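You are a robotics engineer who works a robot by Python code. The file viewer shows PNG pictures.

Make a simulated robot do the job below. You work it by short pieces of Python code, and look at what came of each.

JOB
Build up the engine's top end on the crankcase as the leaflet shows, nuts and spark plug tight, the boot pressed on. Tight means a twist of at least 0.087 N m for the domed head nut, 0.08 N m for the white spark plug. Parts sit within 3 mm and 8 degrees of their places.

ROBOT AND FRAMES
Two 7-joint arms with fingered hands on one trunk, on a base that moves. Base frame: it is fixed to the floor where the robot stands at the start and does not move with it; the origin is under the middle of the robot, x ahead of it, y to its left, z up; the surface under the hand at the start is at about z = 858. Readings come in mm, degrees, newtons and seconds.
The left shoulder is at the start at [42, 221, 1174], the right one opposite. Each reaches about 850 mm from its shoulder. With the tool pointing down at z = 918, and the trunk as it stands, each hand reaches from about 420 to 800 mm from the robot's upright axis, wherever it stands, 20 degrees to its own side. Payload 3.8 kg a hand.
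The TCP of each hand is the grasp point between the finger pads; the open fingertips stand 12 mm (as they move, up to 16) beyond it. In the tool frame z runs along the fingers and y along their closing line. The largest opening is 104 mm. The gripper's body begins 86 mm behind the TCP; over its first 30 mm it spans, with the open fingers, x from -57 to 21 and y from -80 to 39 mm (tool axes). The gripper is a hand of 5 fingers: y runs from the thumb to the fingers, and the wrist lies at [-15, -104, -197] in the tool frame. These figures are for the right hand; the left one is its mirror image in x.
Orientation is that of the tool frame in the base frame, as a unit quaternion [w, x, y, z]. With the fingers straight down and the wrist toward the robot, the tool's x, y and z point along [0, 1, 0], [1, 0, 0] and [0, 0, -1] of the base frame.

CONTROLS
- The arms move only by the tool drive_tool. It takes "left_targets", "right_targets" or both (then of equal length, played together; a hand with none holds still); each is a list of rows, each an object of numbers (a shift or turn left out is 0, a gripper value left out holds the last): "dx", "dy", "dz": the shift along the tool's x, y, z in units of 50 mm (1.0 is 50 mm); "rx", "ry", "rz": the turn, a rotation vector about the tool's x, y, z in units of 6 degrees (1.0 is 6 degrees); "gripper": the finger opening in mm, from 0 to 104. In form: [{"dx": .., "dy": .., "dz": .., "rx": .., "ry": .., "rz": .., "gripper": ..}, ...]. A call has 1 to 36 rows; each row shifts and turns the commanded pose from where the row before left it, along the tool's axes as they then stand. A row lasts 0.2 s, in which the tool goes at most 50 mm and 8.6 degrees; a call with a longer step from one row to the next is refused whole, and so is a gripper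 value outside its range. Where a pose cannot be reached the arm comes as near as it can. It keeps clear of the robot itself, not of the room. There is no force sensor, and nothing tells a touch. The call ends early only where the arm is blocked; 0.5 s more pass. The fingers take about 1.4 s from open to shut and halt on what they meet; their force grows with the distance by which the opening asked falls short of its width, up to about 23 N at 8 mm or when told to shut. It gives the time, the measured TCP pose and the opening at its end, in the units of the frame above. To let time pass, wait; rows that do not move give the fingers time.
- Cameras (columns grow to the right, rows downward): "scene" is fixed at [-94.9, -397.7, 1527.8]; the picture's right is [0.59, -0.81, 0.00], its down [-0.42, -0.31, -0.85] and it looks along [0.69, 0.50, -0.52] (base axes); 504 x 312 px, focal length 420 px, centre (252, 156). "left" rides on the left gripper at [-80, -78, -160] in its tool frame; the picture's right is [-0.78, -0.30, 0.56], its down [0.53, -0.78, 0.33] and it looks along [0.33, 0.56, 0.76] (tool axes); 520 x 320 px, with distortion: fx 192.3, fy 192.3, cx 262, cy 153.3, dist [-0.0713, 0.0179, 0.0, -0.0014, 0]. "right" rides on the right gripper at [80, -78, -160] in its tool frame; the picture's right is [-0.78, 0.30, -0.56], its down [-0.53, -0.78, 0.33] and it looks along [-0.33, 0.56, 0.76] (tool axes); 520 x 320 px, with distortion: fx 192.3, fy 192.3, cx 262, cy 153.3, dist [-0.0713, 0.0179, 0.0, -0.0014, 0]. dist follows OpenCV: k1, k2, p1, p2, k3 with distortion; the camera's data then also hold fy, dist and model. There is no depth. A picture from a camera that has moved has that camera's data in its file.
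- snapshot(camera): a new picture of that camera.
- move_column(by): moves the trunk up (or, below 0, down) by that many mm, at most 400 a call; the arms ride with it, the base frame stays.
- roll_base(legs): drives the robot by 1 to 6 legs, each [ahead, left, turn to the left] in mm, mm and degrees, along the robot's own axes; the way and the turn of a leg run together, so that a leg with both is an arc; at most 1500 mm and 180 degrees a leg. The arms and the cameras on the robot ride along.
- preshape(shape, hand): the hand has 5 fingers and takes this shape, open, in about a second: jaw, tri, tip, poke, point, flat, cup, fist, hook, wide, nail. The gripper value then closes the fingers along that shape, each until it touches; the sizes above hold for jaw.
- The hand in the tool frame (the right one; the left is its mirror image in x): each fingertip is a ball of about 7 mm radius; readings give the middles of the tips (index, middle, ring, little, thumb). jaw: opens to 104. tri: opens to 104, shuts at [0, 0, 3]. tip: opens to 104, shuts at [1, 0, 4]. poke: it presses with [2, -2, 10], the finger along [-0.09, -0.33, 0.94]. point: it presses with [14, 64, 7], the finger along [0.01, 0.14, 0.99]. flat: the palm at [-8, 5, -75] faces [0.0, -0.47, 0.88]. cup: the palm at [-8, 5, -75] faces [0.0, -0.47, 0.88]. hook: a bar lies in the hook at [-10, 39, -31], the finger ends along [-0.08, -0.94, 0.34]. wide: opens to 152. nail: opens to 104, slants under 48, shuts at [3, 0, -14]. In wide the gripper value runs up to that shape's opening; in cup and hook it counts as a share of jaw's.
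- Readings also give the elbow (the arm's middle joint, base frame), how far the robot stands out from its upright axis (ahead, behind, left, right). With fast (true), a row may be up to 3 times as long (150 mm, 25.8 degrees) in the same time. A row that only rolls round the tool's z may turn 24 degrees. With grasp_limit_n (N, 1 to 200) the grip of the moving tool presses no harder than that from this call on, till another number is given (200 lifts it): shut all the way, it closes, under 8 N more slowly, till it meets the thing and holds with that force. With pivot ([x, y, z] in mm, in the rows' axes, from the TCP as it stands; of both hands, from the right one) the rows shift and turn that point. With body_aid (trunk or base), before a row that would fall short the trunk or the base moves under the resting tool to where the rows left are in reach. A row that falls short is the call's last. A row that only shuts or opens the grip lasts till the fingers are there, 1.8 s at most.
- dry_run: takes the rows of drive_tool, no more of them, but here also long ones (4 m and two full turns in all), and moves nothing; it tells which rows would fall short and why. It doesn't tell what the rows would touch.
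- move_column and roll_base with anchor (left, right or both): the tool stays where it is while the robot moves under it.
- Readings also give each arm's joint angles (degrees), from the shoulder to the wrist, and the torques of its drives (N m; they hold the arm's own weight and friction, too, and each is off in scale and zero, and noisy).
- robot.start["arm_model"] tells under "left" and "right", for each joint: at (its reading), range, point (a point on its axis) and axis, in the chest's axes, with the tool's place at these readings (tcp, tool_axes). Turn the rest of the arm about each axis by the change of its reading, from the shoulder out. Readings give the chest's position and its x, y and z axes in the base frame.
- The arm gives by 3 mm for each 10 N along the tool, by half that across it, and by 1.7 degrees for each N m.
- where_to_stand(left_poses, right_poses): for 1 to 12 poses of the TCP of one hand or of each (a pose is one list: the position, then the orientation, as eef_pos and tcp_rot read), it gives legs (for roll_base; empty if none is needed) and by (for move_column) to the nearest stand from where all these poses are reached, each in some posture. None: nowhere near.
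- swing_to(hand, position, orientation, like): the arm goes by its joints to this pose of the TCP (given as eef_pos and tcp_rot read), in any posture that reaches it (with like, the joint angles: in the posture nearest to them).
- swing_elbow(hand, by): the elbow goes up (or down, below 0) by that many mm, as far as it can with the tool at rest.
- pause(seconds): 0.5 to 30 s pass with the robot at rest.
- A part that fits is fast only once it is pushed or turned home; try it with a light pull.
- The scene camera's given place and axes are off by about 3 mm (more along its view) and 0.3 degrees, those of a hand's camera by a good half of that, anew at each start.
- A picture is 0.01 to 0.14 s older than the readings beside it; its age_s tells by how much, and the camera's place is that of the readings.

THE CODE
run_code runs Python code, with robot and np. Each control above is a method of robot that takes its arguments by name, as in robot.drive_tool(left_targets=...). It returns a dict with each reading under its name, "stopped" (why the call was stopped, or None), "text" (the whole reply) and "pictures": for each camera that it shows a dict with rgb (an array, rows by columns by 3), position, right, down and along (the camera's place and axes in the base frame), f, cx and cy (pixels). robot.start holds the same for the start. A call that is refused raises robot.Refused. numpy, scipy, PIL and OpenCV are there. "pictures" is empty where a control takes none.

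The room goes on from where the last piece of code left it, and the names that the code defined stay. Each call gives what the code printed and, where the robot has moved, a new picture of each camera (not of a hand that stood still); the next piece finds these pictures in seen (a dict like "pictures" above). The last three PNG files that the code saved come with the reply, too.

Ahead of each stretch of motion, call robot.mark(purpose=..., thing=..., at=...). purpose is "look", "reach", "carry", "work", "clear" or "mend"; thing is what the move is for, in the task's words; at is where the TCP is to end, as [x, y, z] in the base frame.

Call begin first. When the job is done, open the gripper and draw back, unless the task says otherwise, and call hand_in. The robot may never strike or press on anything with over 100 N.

Request:
begin()

```text
The code runs in /workdir/runs/start0.
time_s: 0.0
left_eef_pos: [456.6, 272.4, 1274.0]
left_tcp_rot: [-0.002, 0.707, 0.707, 0.0]
left_gripper_width: 103.9
left_shape: jaw
left_fingertips: [[-6.3, 58.2, 3.2], [11.3, 58.6, 3.9], [27.9, 59.6, 0.6], [42.8, 57.6, -19.3], [0.2, -58.8, 2.5]]
left_joint angles: [101.3, 54.1, -40.4, 102.8, 75.7, -115.2, 37.4]
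left_joint torques: [10.81, -0.04, 5.7, -0.05, -0.46, 0.67, 0.11]
left_elbow: [229.3, 447.6, 1212.4]
right_eef_pos: [461.1, -91.0, 1229.4]
right_tcp_rot: [-0.001, 0.707, 0.707, 0.001]
right_gripper_width: 103.6
right_shape: jaw
right_fingertips: [[6.2, 58.1, 3.0], [-11.0, 58.2, 3.9], [-28.0, 59.2, -0.5], [-42.6, 56.7, -19.0], [0.1, -59.2, 2.7]]
right_joint angles: [104.8, 33.5, -54.5, 106.9, -108.9, 113.4, -118.0]
right_joint torques: [12.73, -0.25, 7.0, -1.42, -0.71, -0.43, 0.02]
right_elbow: [292.8, -362.6, 1228.7]
trunk travel left (down, up): [-250.0, 206.0]
robot x, y, heading: [1.6, -2.7, -0.3]
stands out: [536.0, 317.0, 526.0, 438.0]
chest position: [3.1, -0.3, 1177.6]
chest axes: [[0.9936, 0.0, -0.113], [0.0, 1.0, -0.0001], [0.113, 0.0001, 0.9936]]
at 0 s; pictures: scene, right, left
```

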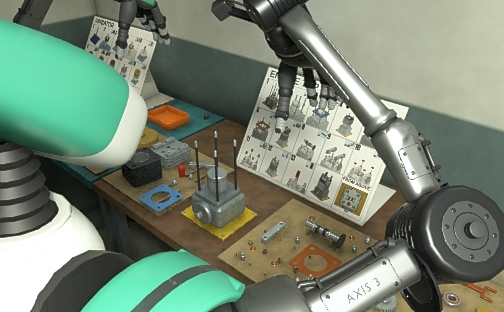

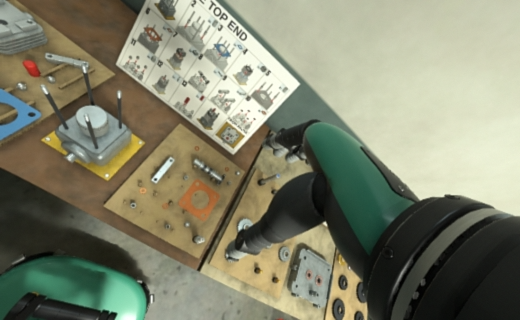

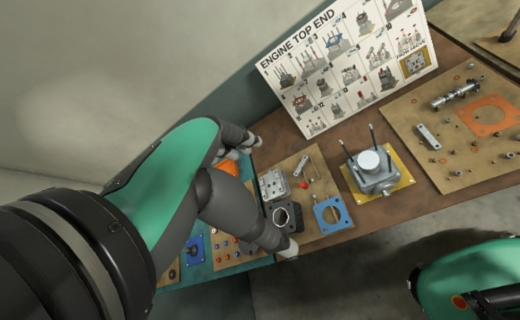

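```python
import numpy as np, cv2, os
from PIL import Image
print(os.getcwd(), os.listdir('.'))
print(robot.start.keys())
for k,v in robot.start['pictures'].items():
    print(k,{kk:(vv if kk!='rgb' else vv.shape) for kk,vv in v.items()})
print(robot.start['arm_model'])
def up(img,box=None,s=3,name='a.png'):
    if box is not None:
        x0,y0,x1,y1=box
        img=img[y0:y1,x0:x1]
    im=cv2.resize(img,None,fx=s,fy=s,interpolation=cv2.INTER_CUBIC)
    Image.fromarray(im).save(name)
P=robot.start['pictures']
up(P['scene']['rgb'],s=3,name='s.png')
up(P['left']['rgb'],s=3,name='l.png')
up(P['right']['rgb'],s=3,name='r.png')
```

```text
/workdir/runs/start0 ['now.json', '.link', '.new', '.mark', '.shown', 'printed.txt', 'pics']
dict_keys(['stopped', 'text', 'time_s', 'left_eef_pos', 'left_tcp_rot', 'left_gripper_width', 'left_shape', 'left_fingertips', 'left_joint angles', 'left_joint torques', 'left_elbow', 'right_eef_pos', 'right_tcp_rot', 'right_gripper_width', 'right_shape', 'right_fingertips', 'right_joint angles', 'right_joint torques', 'right_elbow', 'trunk travel left (down, up)', 'robot x, y, heading', 'stands out', 'chest position', 'chest axes', 'pictures', 'arm_model'])
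scene {'position': array([ -94.9, -397.7, 1527.8]), 'right': array([ 0.5907, -0.8069,  0.    ]), 'down': array([-0.4212, -0.3084, -0.8529]), 'along': array([ 0.6882,  0.5038, -0.522 ]), 'f': 419.9, 'cx': 252.0, 'cy': 156.0, 'age_s': 0.027, 'rgb': (312, 504, 3)}
right {'position': array([ 384.3,   -9.8, 1387.8]), 'right': array([ 0.2969, -0.7752,  0.5577]), 'down': array([-0.7759, -0.5363, -0.3323]), 'along': array([ 0.5567, -0.334 , -0.7606]), 'f': 192.3, 'cx': 262.0, 'cy': 153.3, 'fy': 192.3, 'dist': array([-0.0713,  0.0179,  0.    , -0.0014,  0.    ]), 'model': 'radial', 'age_s': 0.02, 'rgb': (320, 520, 3)}
left {'position': array([ 380.1,  192.3, 1434.8]), 'right': array([-0.2967, -0.7759, -0.5568]), 'down': array([-0.7763,  0.5354, -0.3326]), 'along': array([ 0.5561,  0.3335, -0.7612]), 'f': 192.3, 'cx': 262.0, 'cy': 153.3, 'fy': 192.3, 'dist': array([-0.0713,  0.0179,  0.    , -0.0014,  0.    ]), 'model': 'radial', 'age_s': 0.033, 'rgb': (320, 520, 3)}
{'left': {'at': [101.35, 54.11, -40.43, 102.75, 75.68, -115.17, 37.38], 'range': [[-66.0, 170.0], [-23.0, 147.0], [-147.0, 147.0], [2.0, 144.0], [-164.0, 164.0], [-115.0, 115.0], [-172.0, 172.0]], 'point': [[39.7, 152.0, 0.2], [39.7, 221.0, 0.2], [90.0, 292.0, 10.4], [218.3, 446.4, 59.1], [261.4, 409.6, 152.3], [312.5, 286.9, 331.5], [350.3, 287.0, 291.6]], 'axis': [[0.0, -1.0, -0.0001], [-0.197, -0.0001, 0.9804], [-0.5748, -0.8101, -0.1155], [0.7323, -0.4462, -0.5144], [-0.2293, 0.5497, -0.8033], [-0.4402, -0.7946, -0.4182], [-0.6882, -0.0005, 0.7255]], 'slides': [False, False, False, False, False, False, False], 'tcp': [438.6, 272.1, 147.3], 'tool_axes': [[-0.0003, 1.0, 0.0004], [0.9936, 0.0003, 0.113], [0.113, 0.0005, -0.9936]]}, 'right': {'at': [104.8, 33.49, -54.49, 106.91, -108.9, 113.43, -118.01], 'range': [[-66.0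, 170.0], [-23.0, 147.0], [-147.0, 147.0], [2.0, 144.0], [-164.0, 164.0], [-115.0, 115.0], [-172.0, 172.0]], 'point': [[39.7, -152.1, 0.2], [39.7, -221.2, 0.2], [110.3, -269.5, 18.9], [283.6, -362.2, 82.5], [312.9, -287.0, 155.8], [321.6, -106.4, 286.3], [359.5, -106.4, 246.4]], 'axis': [[0.0, -1.0, -0.0001], [0.2557, 0.0001, -0.9667], [0.8062, -0.5519, 0.2132], [-0.518, -0.4844, 0.7049], [0.0389, 0.81, 0.5852], [-0.6406, 0.4697, -0.6075], [0.6882, 0.0002, -0.7255]], 'slides': [False, False, False, False, False, False, False], 'tcp': [447.7, -91.3, 102.1], 'tool_axes': [[-0.0001, 1.0, 0.0002], [0.9936, 0.0001, 0.113], [0.113, 0.0002, -0.9936]]}}
at 0 s; pictures: s.png, l.png, r.png
```

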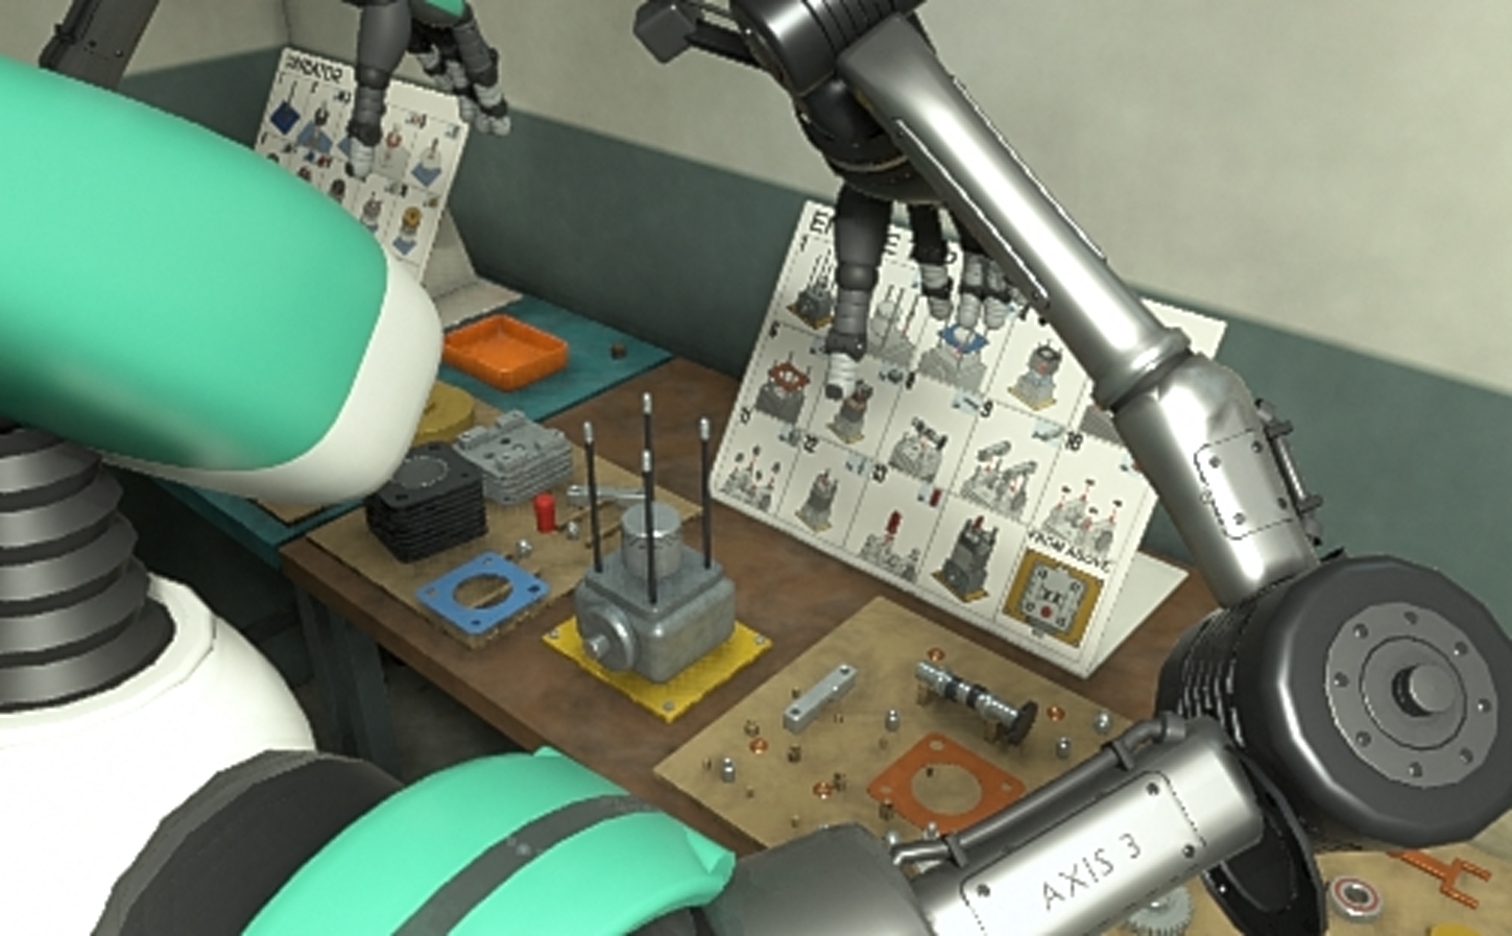

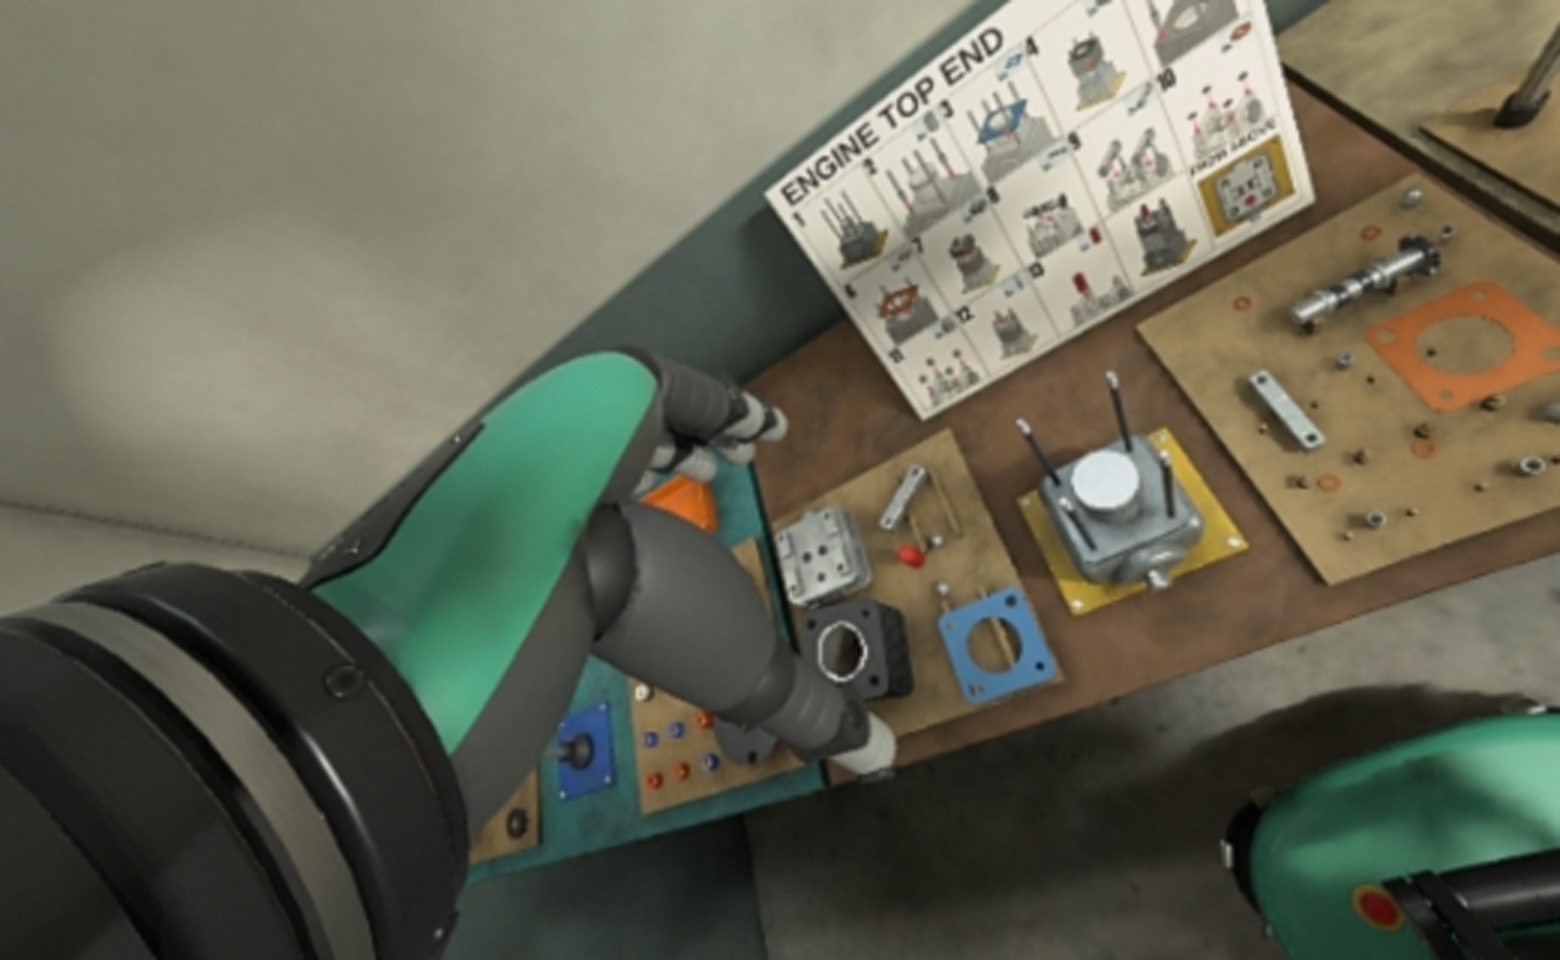

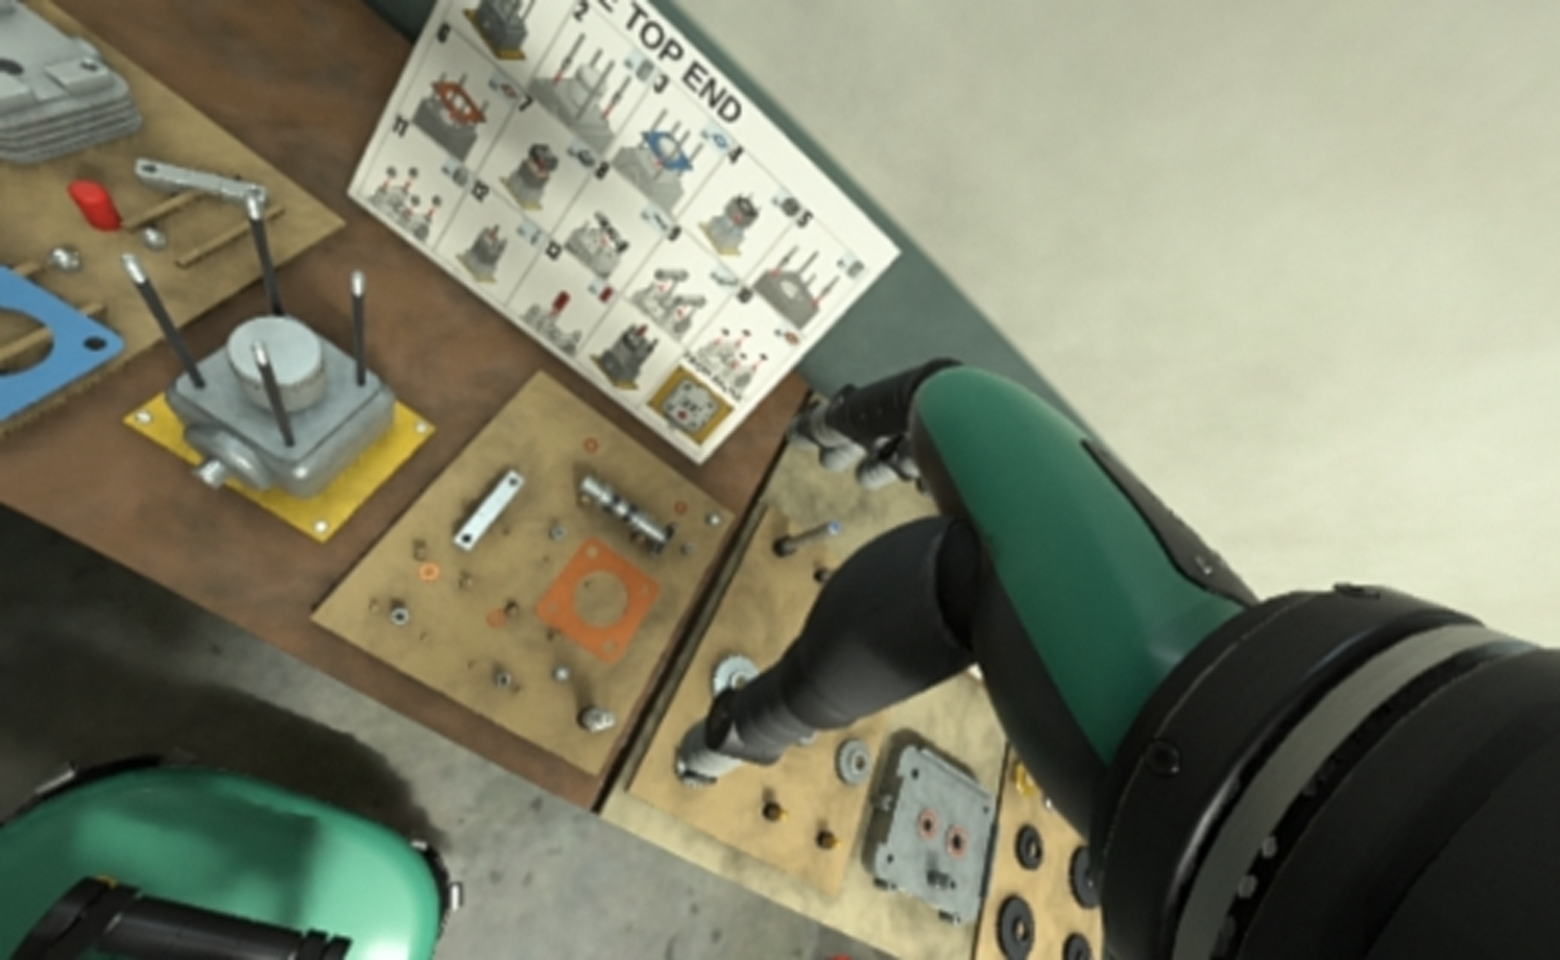

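```python
lib = r'''
import numpy as np, cv2
from PIL import Image, ImageDraw
from scipy.spatial.transform import Rotation as Rot, Slerp
np.set_printoptions(precision=2,suppress=True,linewidth=160)
def KD(c):
    K=np.array([[c['f'],0,c['cx']],[0,c.get('fy',c['f']),c['cy']],[0,0,1.]])
    D=np.array(c.get('dist',np.zeros(5)),float)
    return K,D
def camR(c):
    R=np.array([c['right'],c['down'],c['along']],float).T
    U,S,Vt=np.linalg.svd(R)
    return U@Vt
def proj(c,P):
    P=np.asarray(P,float); sh=P.shape[:-1]
    X=(P.reshape(-1,3)-c['position'])@camR(c)
    K,D=KD(c)
    z=np.maximum(X[:,2],1e-3)
    x=X[:,0]/z;y=X[:,1]/z
    r2=x*x+y*y
    k=1+D[0]*r2+D[1]*r2**2+D[4]*r2**3
    xd=x*k+2*D[2]*x*y+D[3]*(r2+2*x*x)
    yd=y*k+D[2]*(r2+2*y*y)+2*D[3]*x*y
    return np.stack([K[0,0]*xd+K[0,2],K[1,1]*yd+K[1,2]],-1).reshape(sh+(2,))
def ray(c,uv):
    K,D=KD(c)
    xd=(uv[0]-K[0,2])/K[0,0]; yd=(uv[1]-K[1,2])/K[1,1]
    x,y=xd,yd
    for i in range(40):
        r2=x*x+y*y
        k=1+D[0]*r2+D[1]*r2**2+D[4]*r2**3
        x=(xd-(2*D[2]*x*y+D[3]*(r2+2*x*x)))/k
        y=(yd-(D[2]*(r2+2*y*y)+2*D[3]*x*y))/k
    d=camR(c)@np.array([x,y,1.]); return d/np.linalg.norm(d)
def onz(c,uv,z):
    d=ray(c,uv); p=np.array(c['position'],float); return p+d*(z-p[2])/d[2]
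def tri(obs):
    A=np.zeros((3,3));b=np.zeros(3)
    for c,uv in obs:
        d=ray(c,uv);M=np.eye(3)-np.outer(d,d);A+=M;b+=M@np.array(c['position'],float)
    p=np.linalg.solve(A,b)
    return p,[np.round(proj(c,p)-np.array(uv),1).tolist() for c,uv in obs]
def warp(c,O,U,V,w,h):
    u,v=np.meshgrid(np.arange(w),np.arange(h))
    P=np.array(O,float)+u[...,None]*np.array(U,float)+v[...,None]*np.array(V,float)
    m=proj(c,P).astype(np.float32)
    return cv2.remap(c['rgb'],m[...,0],m[...,1],cv2.INTER_CUBIC)
def ortho(c,z,x0,x1,y0,y1,s=3,grid=20,name=None,marks=None):
    # up = +x, left = +y
    w=int((y1-y0)*s);h=int((x1-x0)*s)
    im=warp(c,[x1,y1,z],[0,-1/s,0],[-1/s,0,0],w,h).copy()
    if grid:
        ov=im.copy()
        for x in np.arange(np.ceil(x0/grid)*grid,x1,grid):
            v=int(round((x1-x)*s));cv2.line(ov,(0,v),(w,v),(0,255,255),1)
        for y in np.arange(np.ceil(y0/grid)*grid,y1,grid):
            u=int(round((y1-y)*s));cv2.line(ov,(u,0),(u,h),(0,255,255),1)
        im=cv2.addWeighted(im,0.78,ov,0.22,0)
        for x in np.arange(np.ceil(x0/grid)*grid,x1,grid):
            v=int(round((x1-x)*s));cv2.putText(im,'%g'%x,(0,v-2),0,0.4,(255,255,0),1)
        for y in np.arange(np.ceil(y0/grid)*grid,y1,grid):
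            u=int(round((y1-y)*s));cv2.putText(im,'%g'%y,(u+1,11),0,0.4,(255,255,0),1)
    if marks is not None:
        for m in marks:
            u=int(round((y1-m[1])*s));v=int(round((x1-m[0])*s))
            cv2.drawMarker(im,(u,v),(255,0,255),cv2.MARKER_CROSS,9,1)
            if len(m)>2: cv2.circle(im,(u,v),int(round(m[2]*s)),(255,0,255),1)
    if name: Image.fromarray(im).save(name)
    return im
def zoom(c,box=None,s=4,name=None,pts=None,lines=None,tick=10):
    img=c['rgb']
    if box is None: box=(0,0,img.shape[1],img.shape[0])
    x0,y0,x1,y1=[int(b) for b in box]
    x0=max(x0,0);y0=max(y0,0);x1=min(x1,img.shape[1]);y1=min(y1,img.shape[0])
    im=cv2.resize(img[y0:y1,x0:x1],None,fx=s,fy=s,interpolation=cv2.INTER_CUBIC).copy()
    f=lambda p:(int(round((p[0]-x0+.5)*s-.5)),int(round((p[1]-y0+.5)*s-.5)))
    if tick:
        for u in range(int(np.ceil(x0/tick)*tick),x1,tick):
            a=f((u,y0));cv2.line(im,(a[0],0),(a[0],6),(255,255,0),1);cv2.putText(im,str(u),(a[0]-10,17),0,0.35,(255,255,0),1)
        for v in range(int(np.ceil(y0/tick)*tick),y1,tick):
            a=f((x0,v));cv2.line(im,(0,a[1]),(6,a[1]),(255,255,0),1);cv2.putText(im,str(v),(8,a[1]+4),0,0.35,(255,255,0),1)
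    if pts is not None:
        for p in pts:
            q=proj(c,p) if len(p)==3 else p
            if np.all(np.abs(q)<5000): cv2.drawMarker(im,f(q),(255,0,255),cv2.MARKER_CROSS,9,1)
    if lines is not None:
        for L in lines:
            q=proj(c,np.array(L))
            if np.all(np.abs(q)<5000): cv2.polylines(im,[np.array([f(a) for a in q],np.int32)],False,(0,255,0),1,cv2.LINE_AA)
    if name: Image.fromarray(im).save(name)
    return im
def save(im,name): Image.fromarray(im).save(name)
def hcat(*ims):
    h=max(i.shape[0] for i in ims)
    return np.hstack([np.pad(i,((0,h-i.shape[0]),(0,4),(0,0))) for i in ims])
def vcat(*ims):
    w=max(i.shape[1] for i in ims)
    return np.vstack([np.pad(i,((0,4),(0,w-i.shape[1]),(0,0))) for i in ims])
def q2R(q): return Rot.from_quat([q[1],q[2],q[3],q[0]]).as_matrix()
def R2q(R):
    q=Rot.from_matrix(R).as_quat(); return [float(q[3]),float(q[0]),float(q[1]),float(q[2])]
def circ(c,r,n=40):
    a=np.linspace(0,2*np.pi,n); return np.array(c)+np.stack([r*np.cos(a),r*np.sin(a),0*a],-1)
'''
open('lib.py','w').write(lib); exec(lib)
S0,L0,R0=P['scene'],P['left'],P['right']
t=lambda a,b:((a+.5)/3-.5,(b+.5)/3-.5)
for nm,o in dict(BL=[(S0,t(711,493)),(L0,t(924,418)),(R0,t(349,192))],BR=[(S0,t(1085,676)),(L0,t(1314,202)),(R0,t(701,463))],TL=[(S0,t(808,200)),(L0,t(765,190))],TR=[(S0,t(1226,323)),(R0,t(900,252))],
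  studNL=[(S0,t(588,424)),(L0,t(1063,497)),(R0,t(129,259))],studFL=[(S0,t(647,395)),(L0,t(1021,422)),(R0,t(253,197))],studFR=[(S0,t(705,420)),(L0,t(1112,374)),(R0,t(358,274))],studNR=[(S0,t(647,452)),(L0,t(1165,453)),(R0,t(259,345))],
  yNR=[(S0,t(669,720)),(L0,t(1247,546)),(R0,t(323,541))],matNL=[(S0,t(655,772)),(L0,t(1331,585)),(R0,t(312,619))]).items():
    print(nm,tri(o))
save(ortho(L0,860,300,800,-400,450,s=1.8,grid=50),'a.png')
save(ortho(R0,860,300,800,-400,450,s=1.8,grid=50),'b.png')
save(ortho(S0,860,300,800,-400,450,s=1.8,grid=50),'c.png')
```

```text
BL (array([743.49, 268.81, 848.82]), [[1.2, -1.2], [-0.5, 1.2], [0.3, 1.3]])
BR (array([ 703.53, -150.  ,  851.03]), [[1.7, -1.8], [-0.9, 1.3], [-0.4, 1.1]])
TL (array([ 879.3 ,  251.46, 1119.92]), [[0.9, -1.4], [0.7, 1.7]])
TR (array([ 853.18, -161.4 , 1110.59]), [[0.4, -0.7], [-0.6, 0.4]])
studNL (array([ 504.03,  191.86, 1061.23]), [[2.6, -0.9], [-0.3, 2.8], [-0.9, 0.2]])
studFL (array([ 565.02,  186.16, 1061.61]), [[2.2, -0.9], [-0.3, 1.8], [-1.6, 0.4]])
studFR (array([ 558.79,  124.  , 1063.42]), [[2.0, -1.3], [-0.5, 1.9], [-0.9, 1.0]])
studNR (array([ 498.09,  129.71, 1061.51]), [[2.2, -1.1], [-0.6, 2.1], [-1.0, 0.9]])
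yNR (array([464.36,  89.85, 848.11]), [[2.5, -1.1], [-1.0, 1.6], [-0.7, 1.2]])
matNL (array([412.83,  61.37, 850.19]), [[2.3, -1.0], [-1.4, 1.3], [-0.6, 1.5]])
at 0 s; pictures: a.png, b.png, c.png
```

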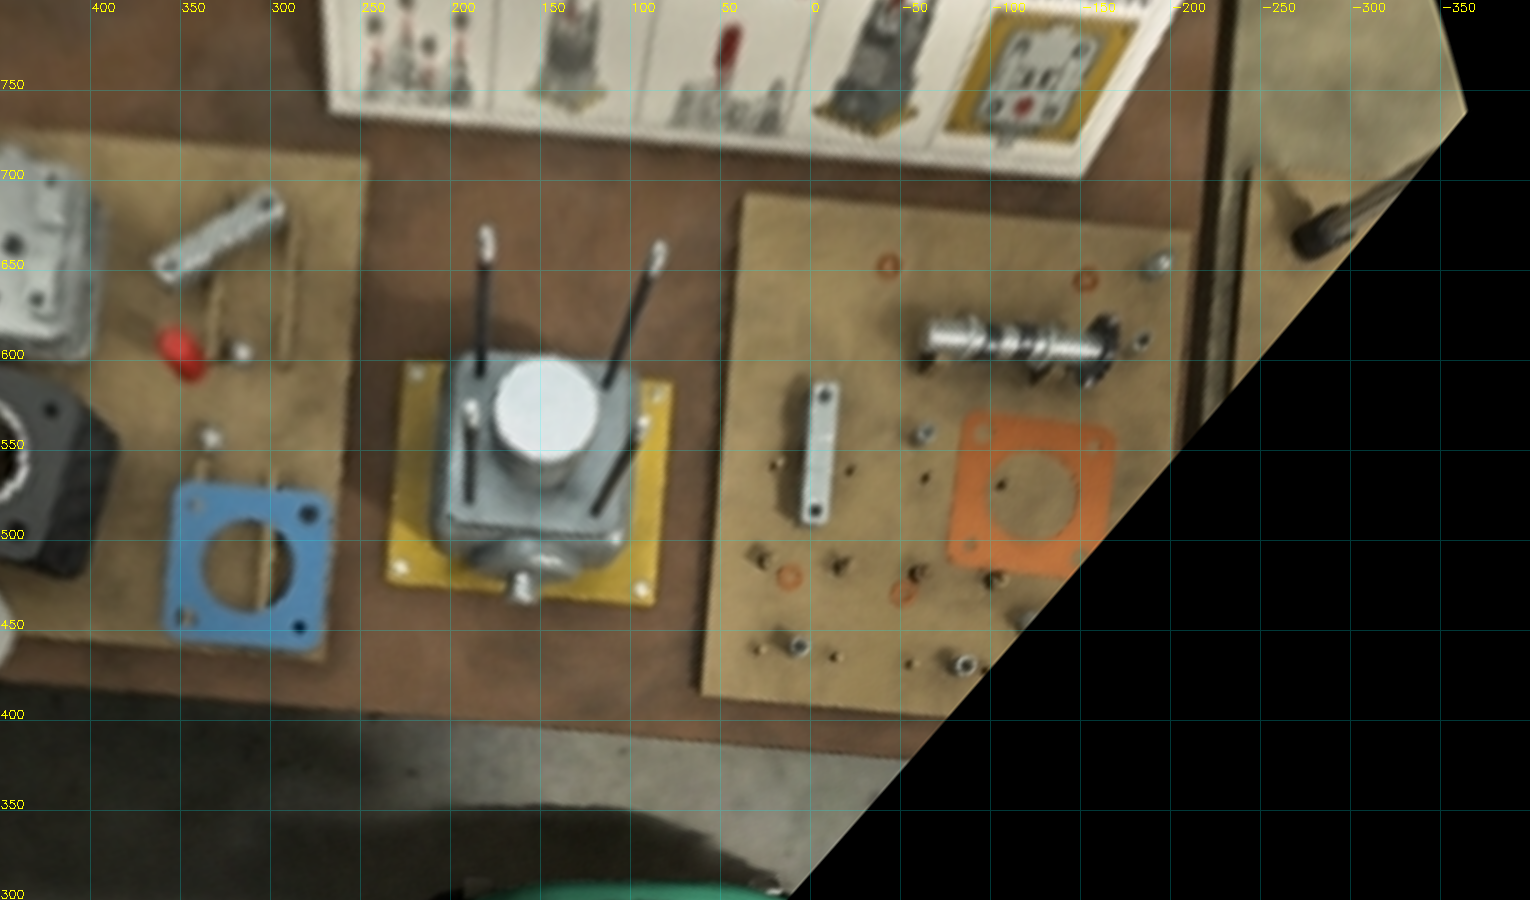

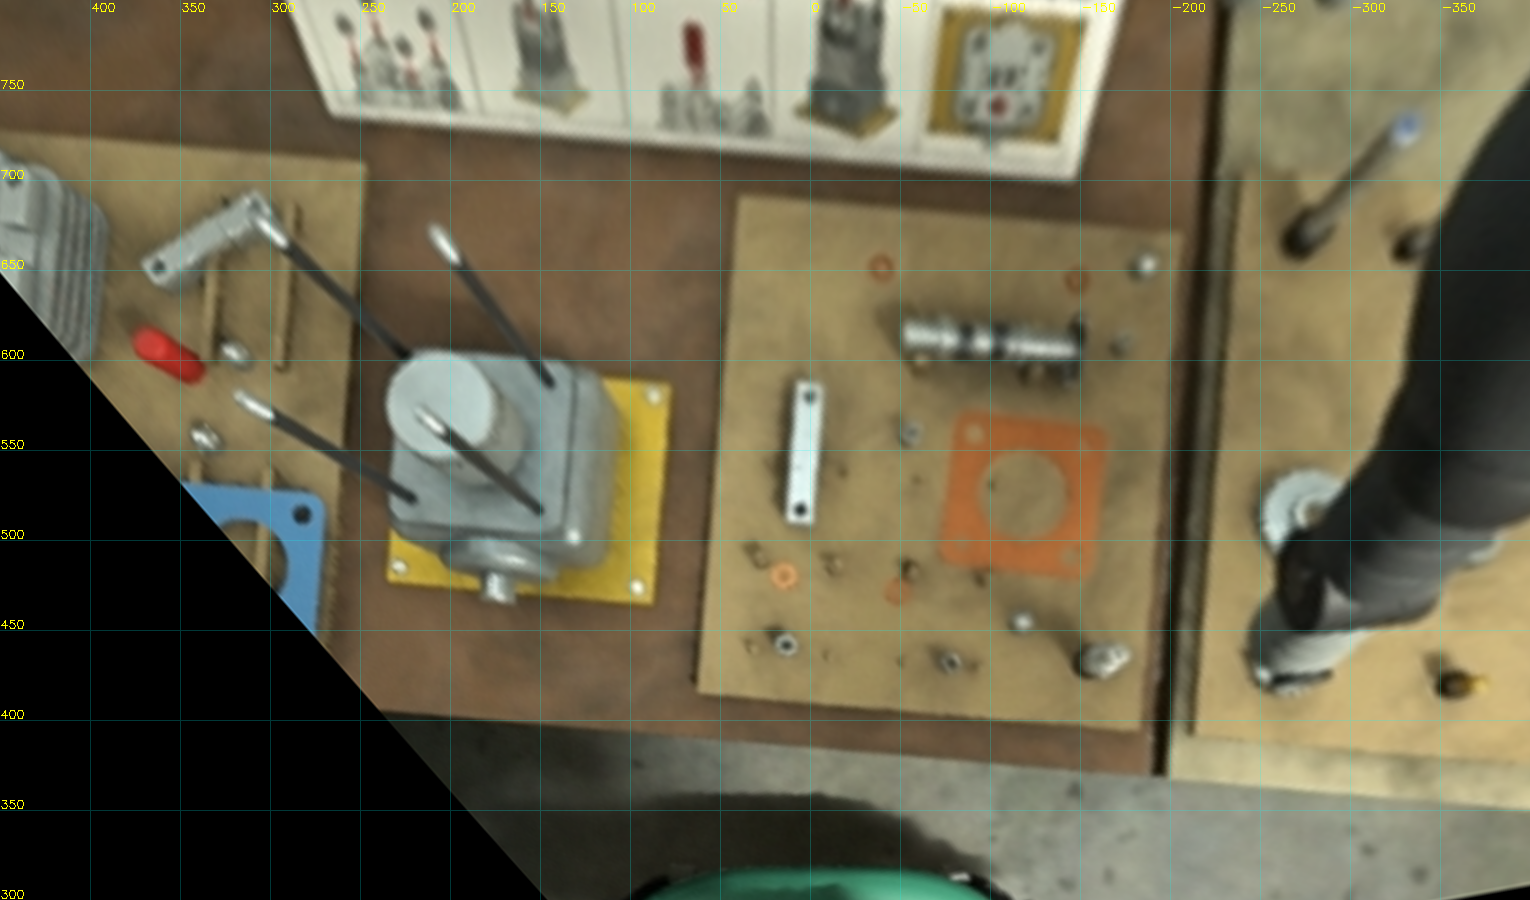

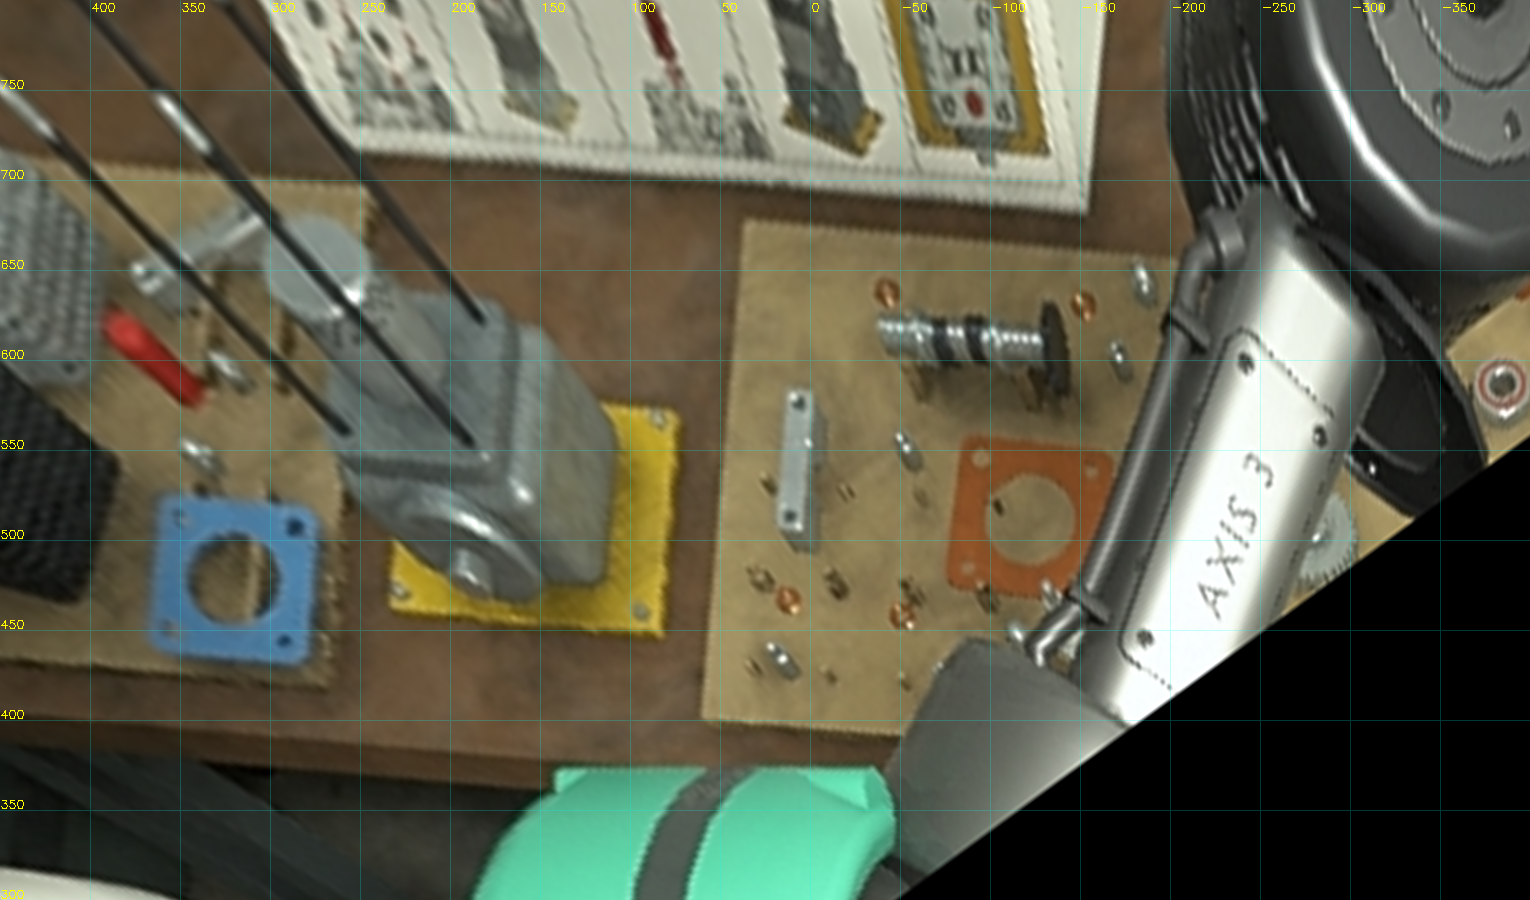

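```python
def snap(cam,n=1):
    ims=[]
    for i in range(n):
        r=robot.snapshot(camera=cam); c=r['pictures'][cam]; ims.append(c['rgb'].astype(np.float32))
    c=dict(c); c['rgb']=np.clip(np.mean(ims,0)+.5,0,255).astype(np.uint8); c['sd']=float(np.std(ims,0).mean())
    return c
S1=snap('scene',6);L1=snap('left',6);R1=snap('right',6)
print(S1['sd'],L1['sd'],R1['sd'])
def rectH(c,quad,w=1500,h=1080):
    # quad: TL,TR,BR,BL 3D
    TL,TR,BR,BL=[np.array(q,float) for q in quad]
    return warp(c,TL,(TR-TL)/w,(BL-TL)/h,w,h)
quad=[(884,255,1120),(845,-163,1120),(703,-150,855),(742,268,855)]
save(rectH(S1,quad),'a.png');save(rectH(L1,quad),'b.png');save(rectH(R1,quad),'c.png')
```

```text
0.6543551087379456 5.719044208526611 5.7652974128723145
at 0 s; pictures: a.png, b.png, c.png
```

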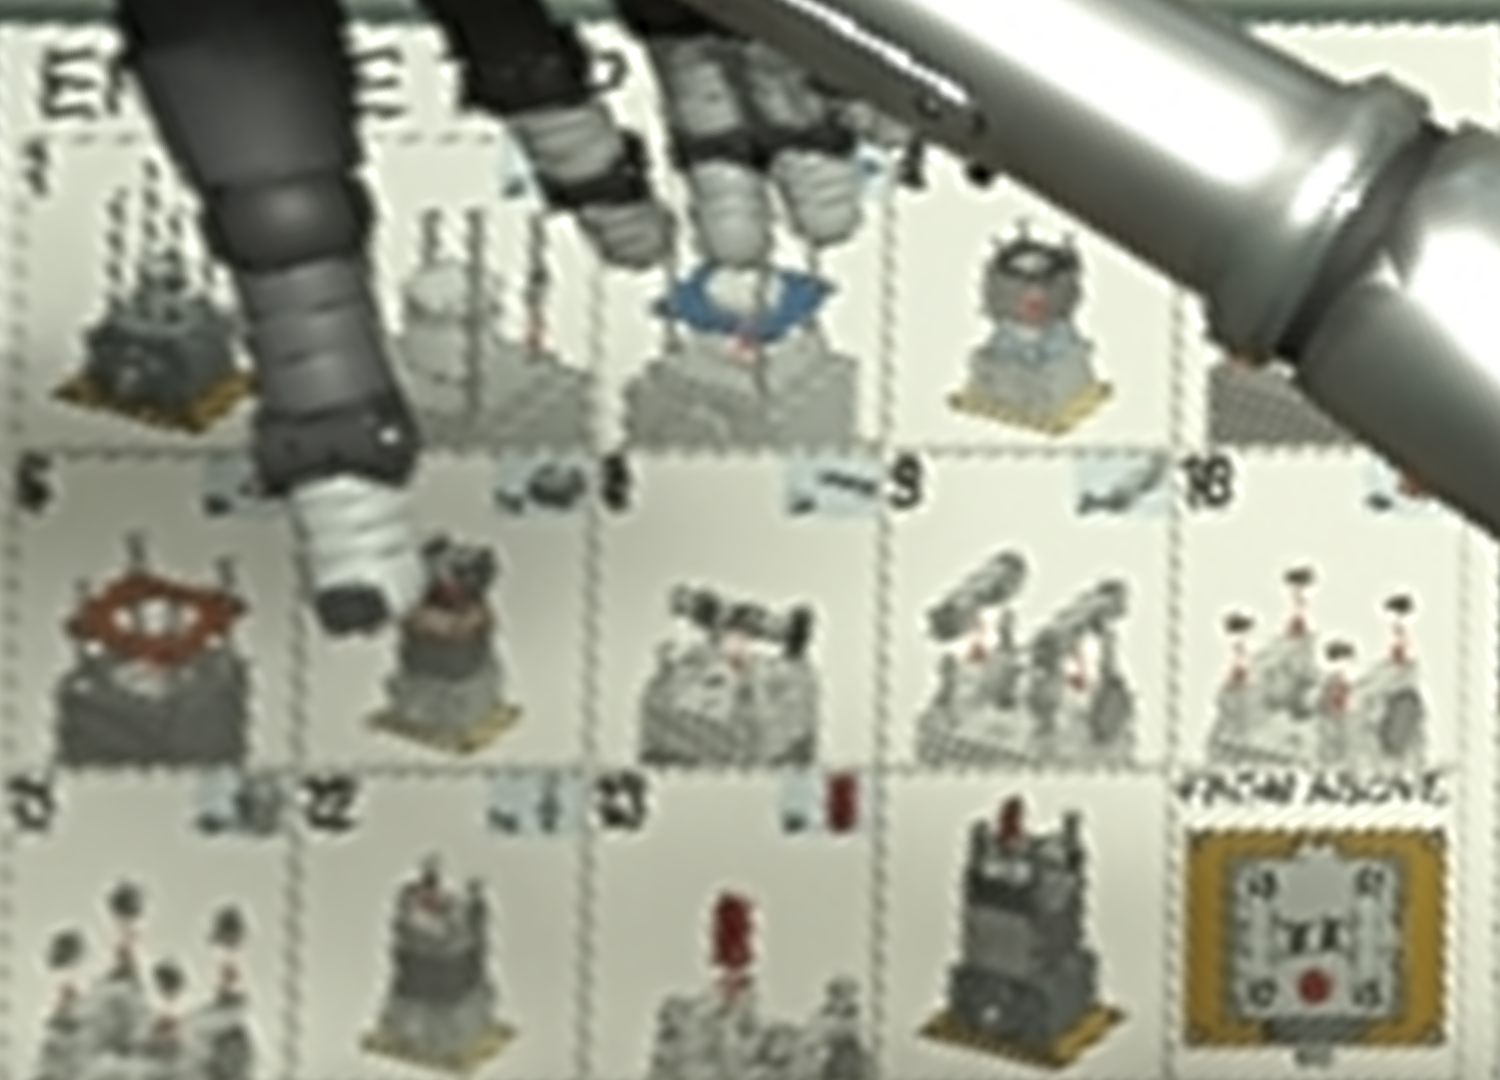

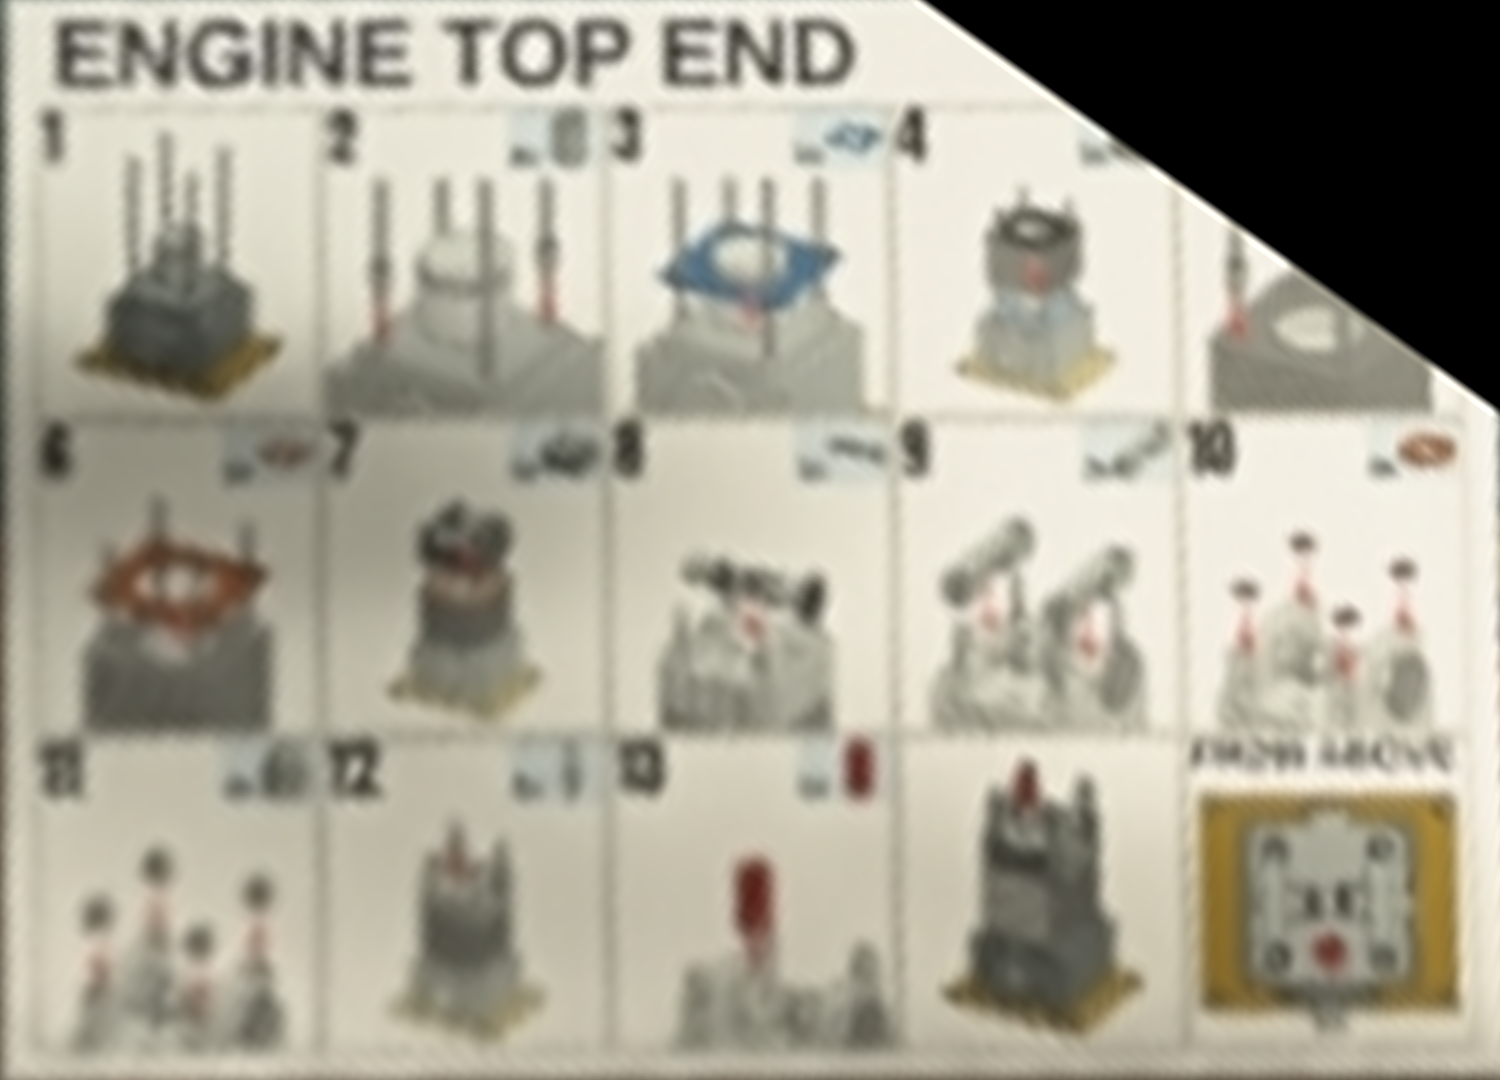

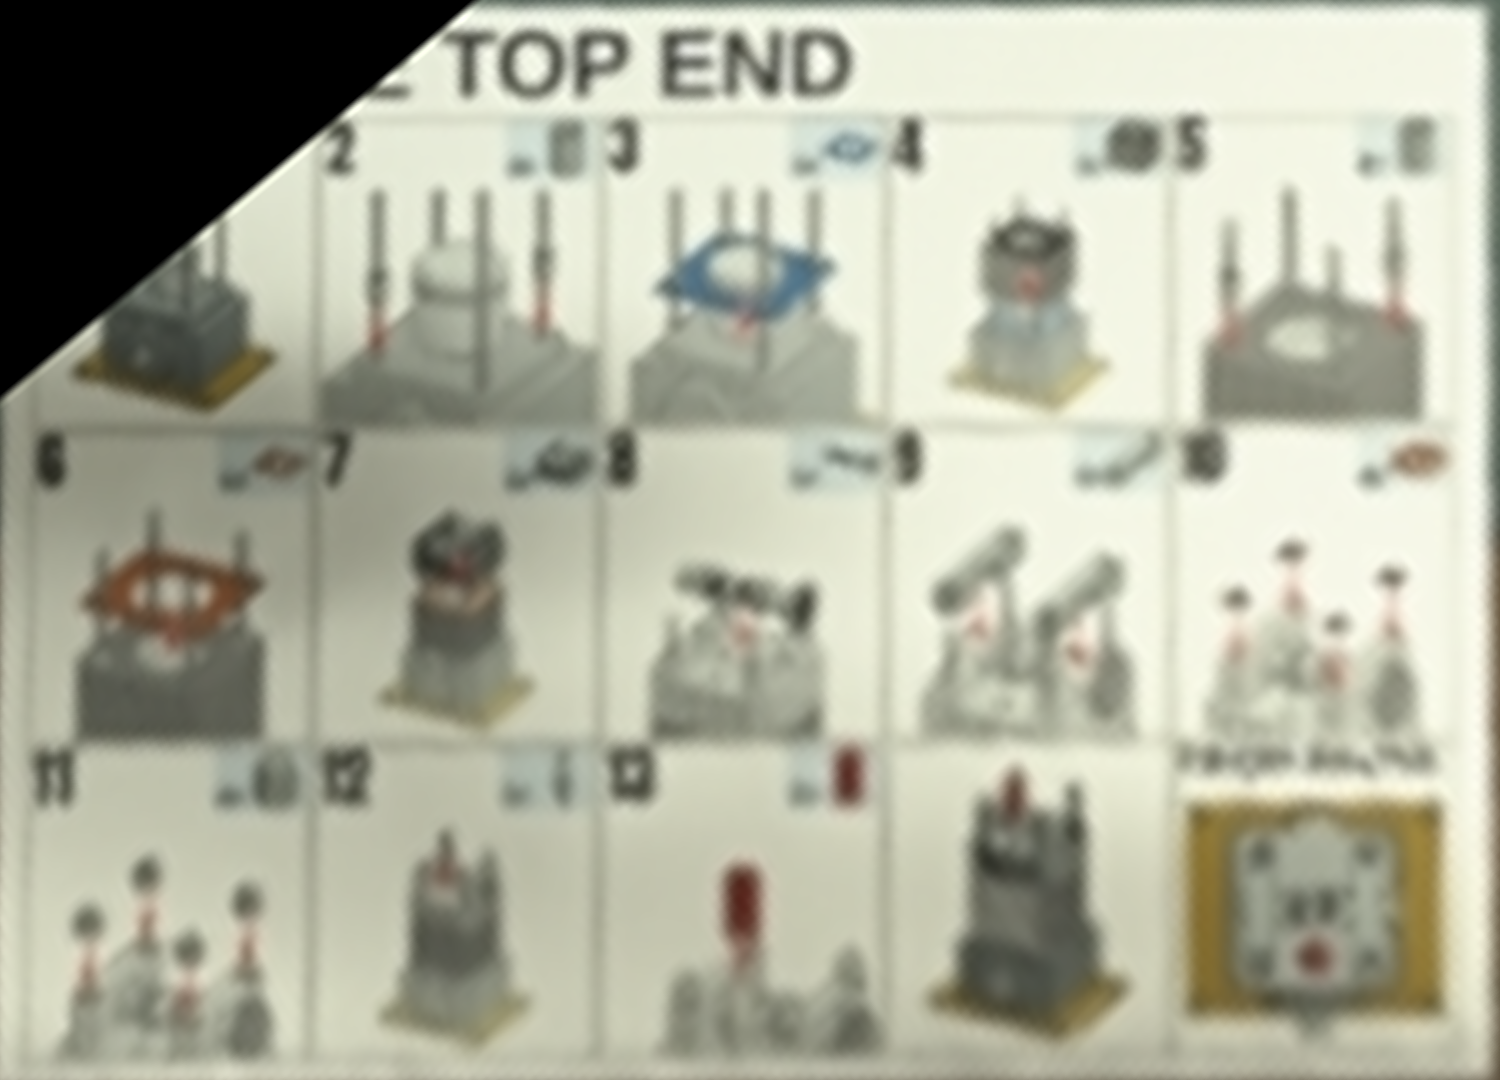

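```python
lib2 = r'''
RD=np.array([[0,1,0],[1,0,0],[0,0,-1.]])
def Rz(a): return Rot.from_euler('z',a,degrees=True).as_matrix()
def Rx(a): return Rot.from_euler('x',a,degrees=True).as_matrix()
def Ry(a): return Rot.from_euler('y',a,degrees=True).as_matrix()
def down(yaw=0): return Rz(yaw)@RD
def mkrows(p0,R0,poses,grips=None):
    rows=[];p=np.array(p0,float);R=R0
    for i,(q,Q) in enumerate(poses):
        d=R.T@(np.array(q)-p)/50; w=Rot.from_matrix(R.T@Q).as_rotvec(degrees=True)/6
        row=dict(dx=float(d[0]),dy=float(d[1]),dz=float(d[2]),rx=float(w[0]),ry=float(w[1]),rz=float(w[2]))
        if grips is not None and grips[i] is not None: row['gripper']=float(grips[i])
        rows.append(row);p=np.array(q,float);R=Q
    return rows
def meas(h,r=None):
    r=r or LAST
    return np.array(r[h+'_eef_pos'],float),q2R(r[h+'_tcp_rot'])
'''
open('lib2.py','w').write(lib2); exec(lib2)
LAST=robot.start
p0,R0_=meas('right')
r=robot.dry_run(right_targets=mkrows(p0,R0_,[((440,10,1000),down(0)),((440,10,870),down(0)),((440,10,1120),down(0)),((504,192,1120),down(0)),((504,192,950),down(0))]))
print(r['text']); print({k:v for k,v in r.items() if k!='text'})
p0,R0_=meas('left')
r=robot.dry_run(left_targets=mkrows(p0,R0_,[((483,310,1000),down(0)),((483,310,870),down(0)),((483,310,1120),down(0)),((530,158,1150),down(0)),((530,158,950),down(0))]))
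print(r['text'])
print(robot.snapshot(camera='right')['text'])
print(open('now.json').read()[:1500]); print(os.listdir('pics'))
```

```text
every row is in reach
right fingertips at the last pose, as now bent (base frame): [[560.0, 197.0, 946.0], [561.0, 180.0, 945.0], [561.0, 163.0, 949.0], [559.0, 148.0, 968.0], [443.0, 191.0, 947.0]]
{'stopped': None, 'every row is in reach': '', 'right fingertips at the last pose, as now bent (base frame)': [[560.0, 197.0, 946.0], [561.0, 180.0, 945.0], [561.0, 163.0, 949.0], [559.0, 148.0, 968.0], [443.0, 191.0, 947.0]], 'pictures': {}}
every row is in reach
left fingertips at the last pose, as now bent (base frame): [[588.0, 151.0, 948.0], [589.0, 168.0, 947.0], [590.0, 185.0, 951.0], [587.0, 200.0, 970.0], [471.0, 157.0, 949.0]]
taken
{"scene": "pics/001_scene", "right": "pics/001_right", "left": "pics/001_left"}
['001_scene.png', '014_right.json', '001_right.png', '015_right.json', '016_right.json', '000_scene.png', '000_left.json', '006_scene.png', '018_right.png', '001_right.json', '015_right.png', '000_left.png', '002_scene.png', '008_left.png', '007_scene.png', '022_right.png', '010_left.json', '019_right.png', '000_scene.json', '013_left.json', '011_left.png', '005_scene.png', '013_left.png', '008_left.json', '016_right.png', '005_scene.json', '012_left.png', '003_scene.json', '003_scene.png', '000_right.png', '011_left.json', '018_right.json', '001_left.png', '009_left.json', '010_left.png', '006_scene.json', '001_left.json', '014_right.png', '007_scene.json', '019_right.json', '017_right.json', '004_scene.json', '002_scene.json', '009_left.png', '004_scene.png', '012_left.json', '022_right.json', '001_scene.json', '000_right.json', '017_right.png']
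at 0 s; pictures: scene
```

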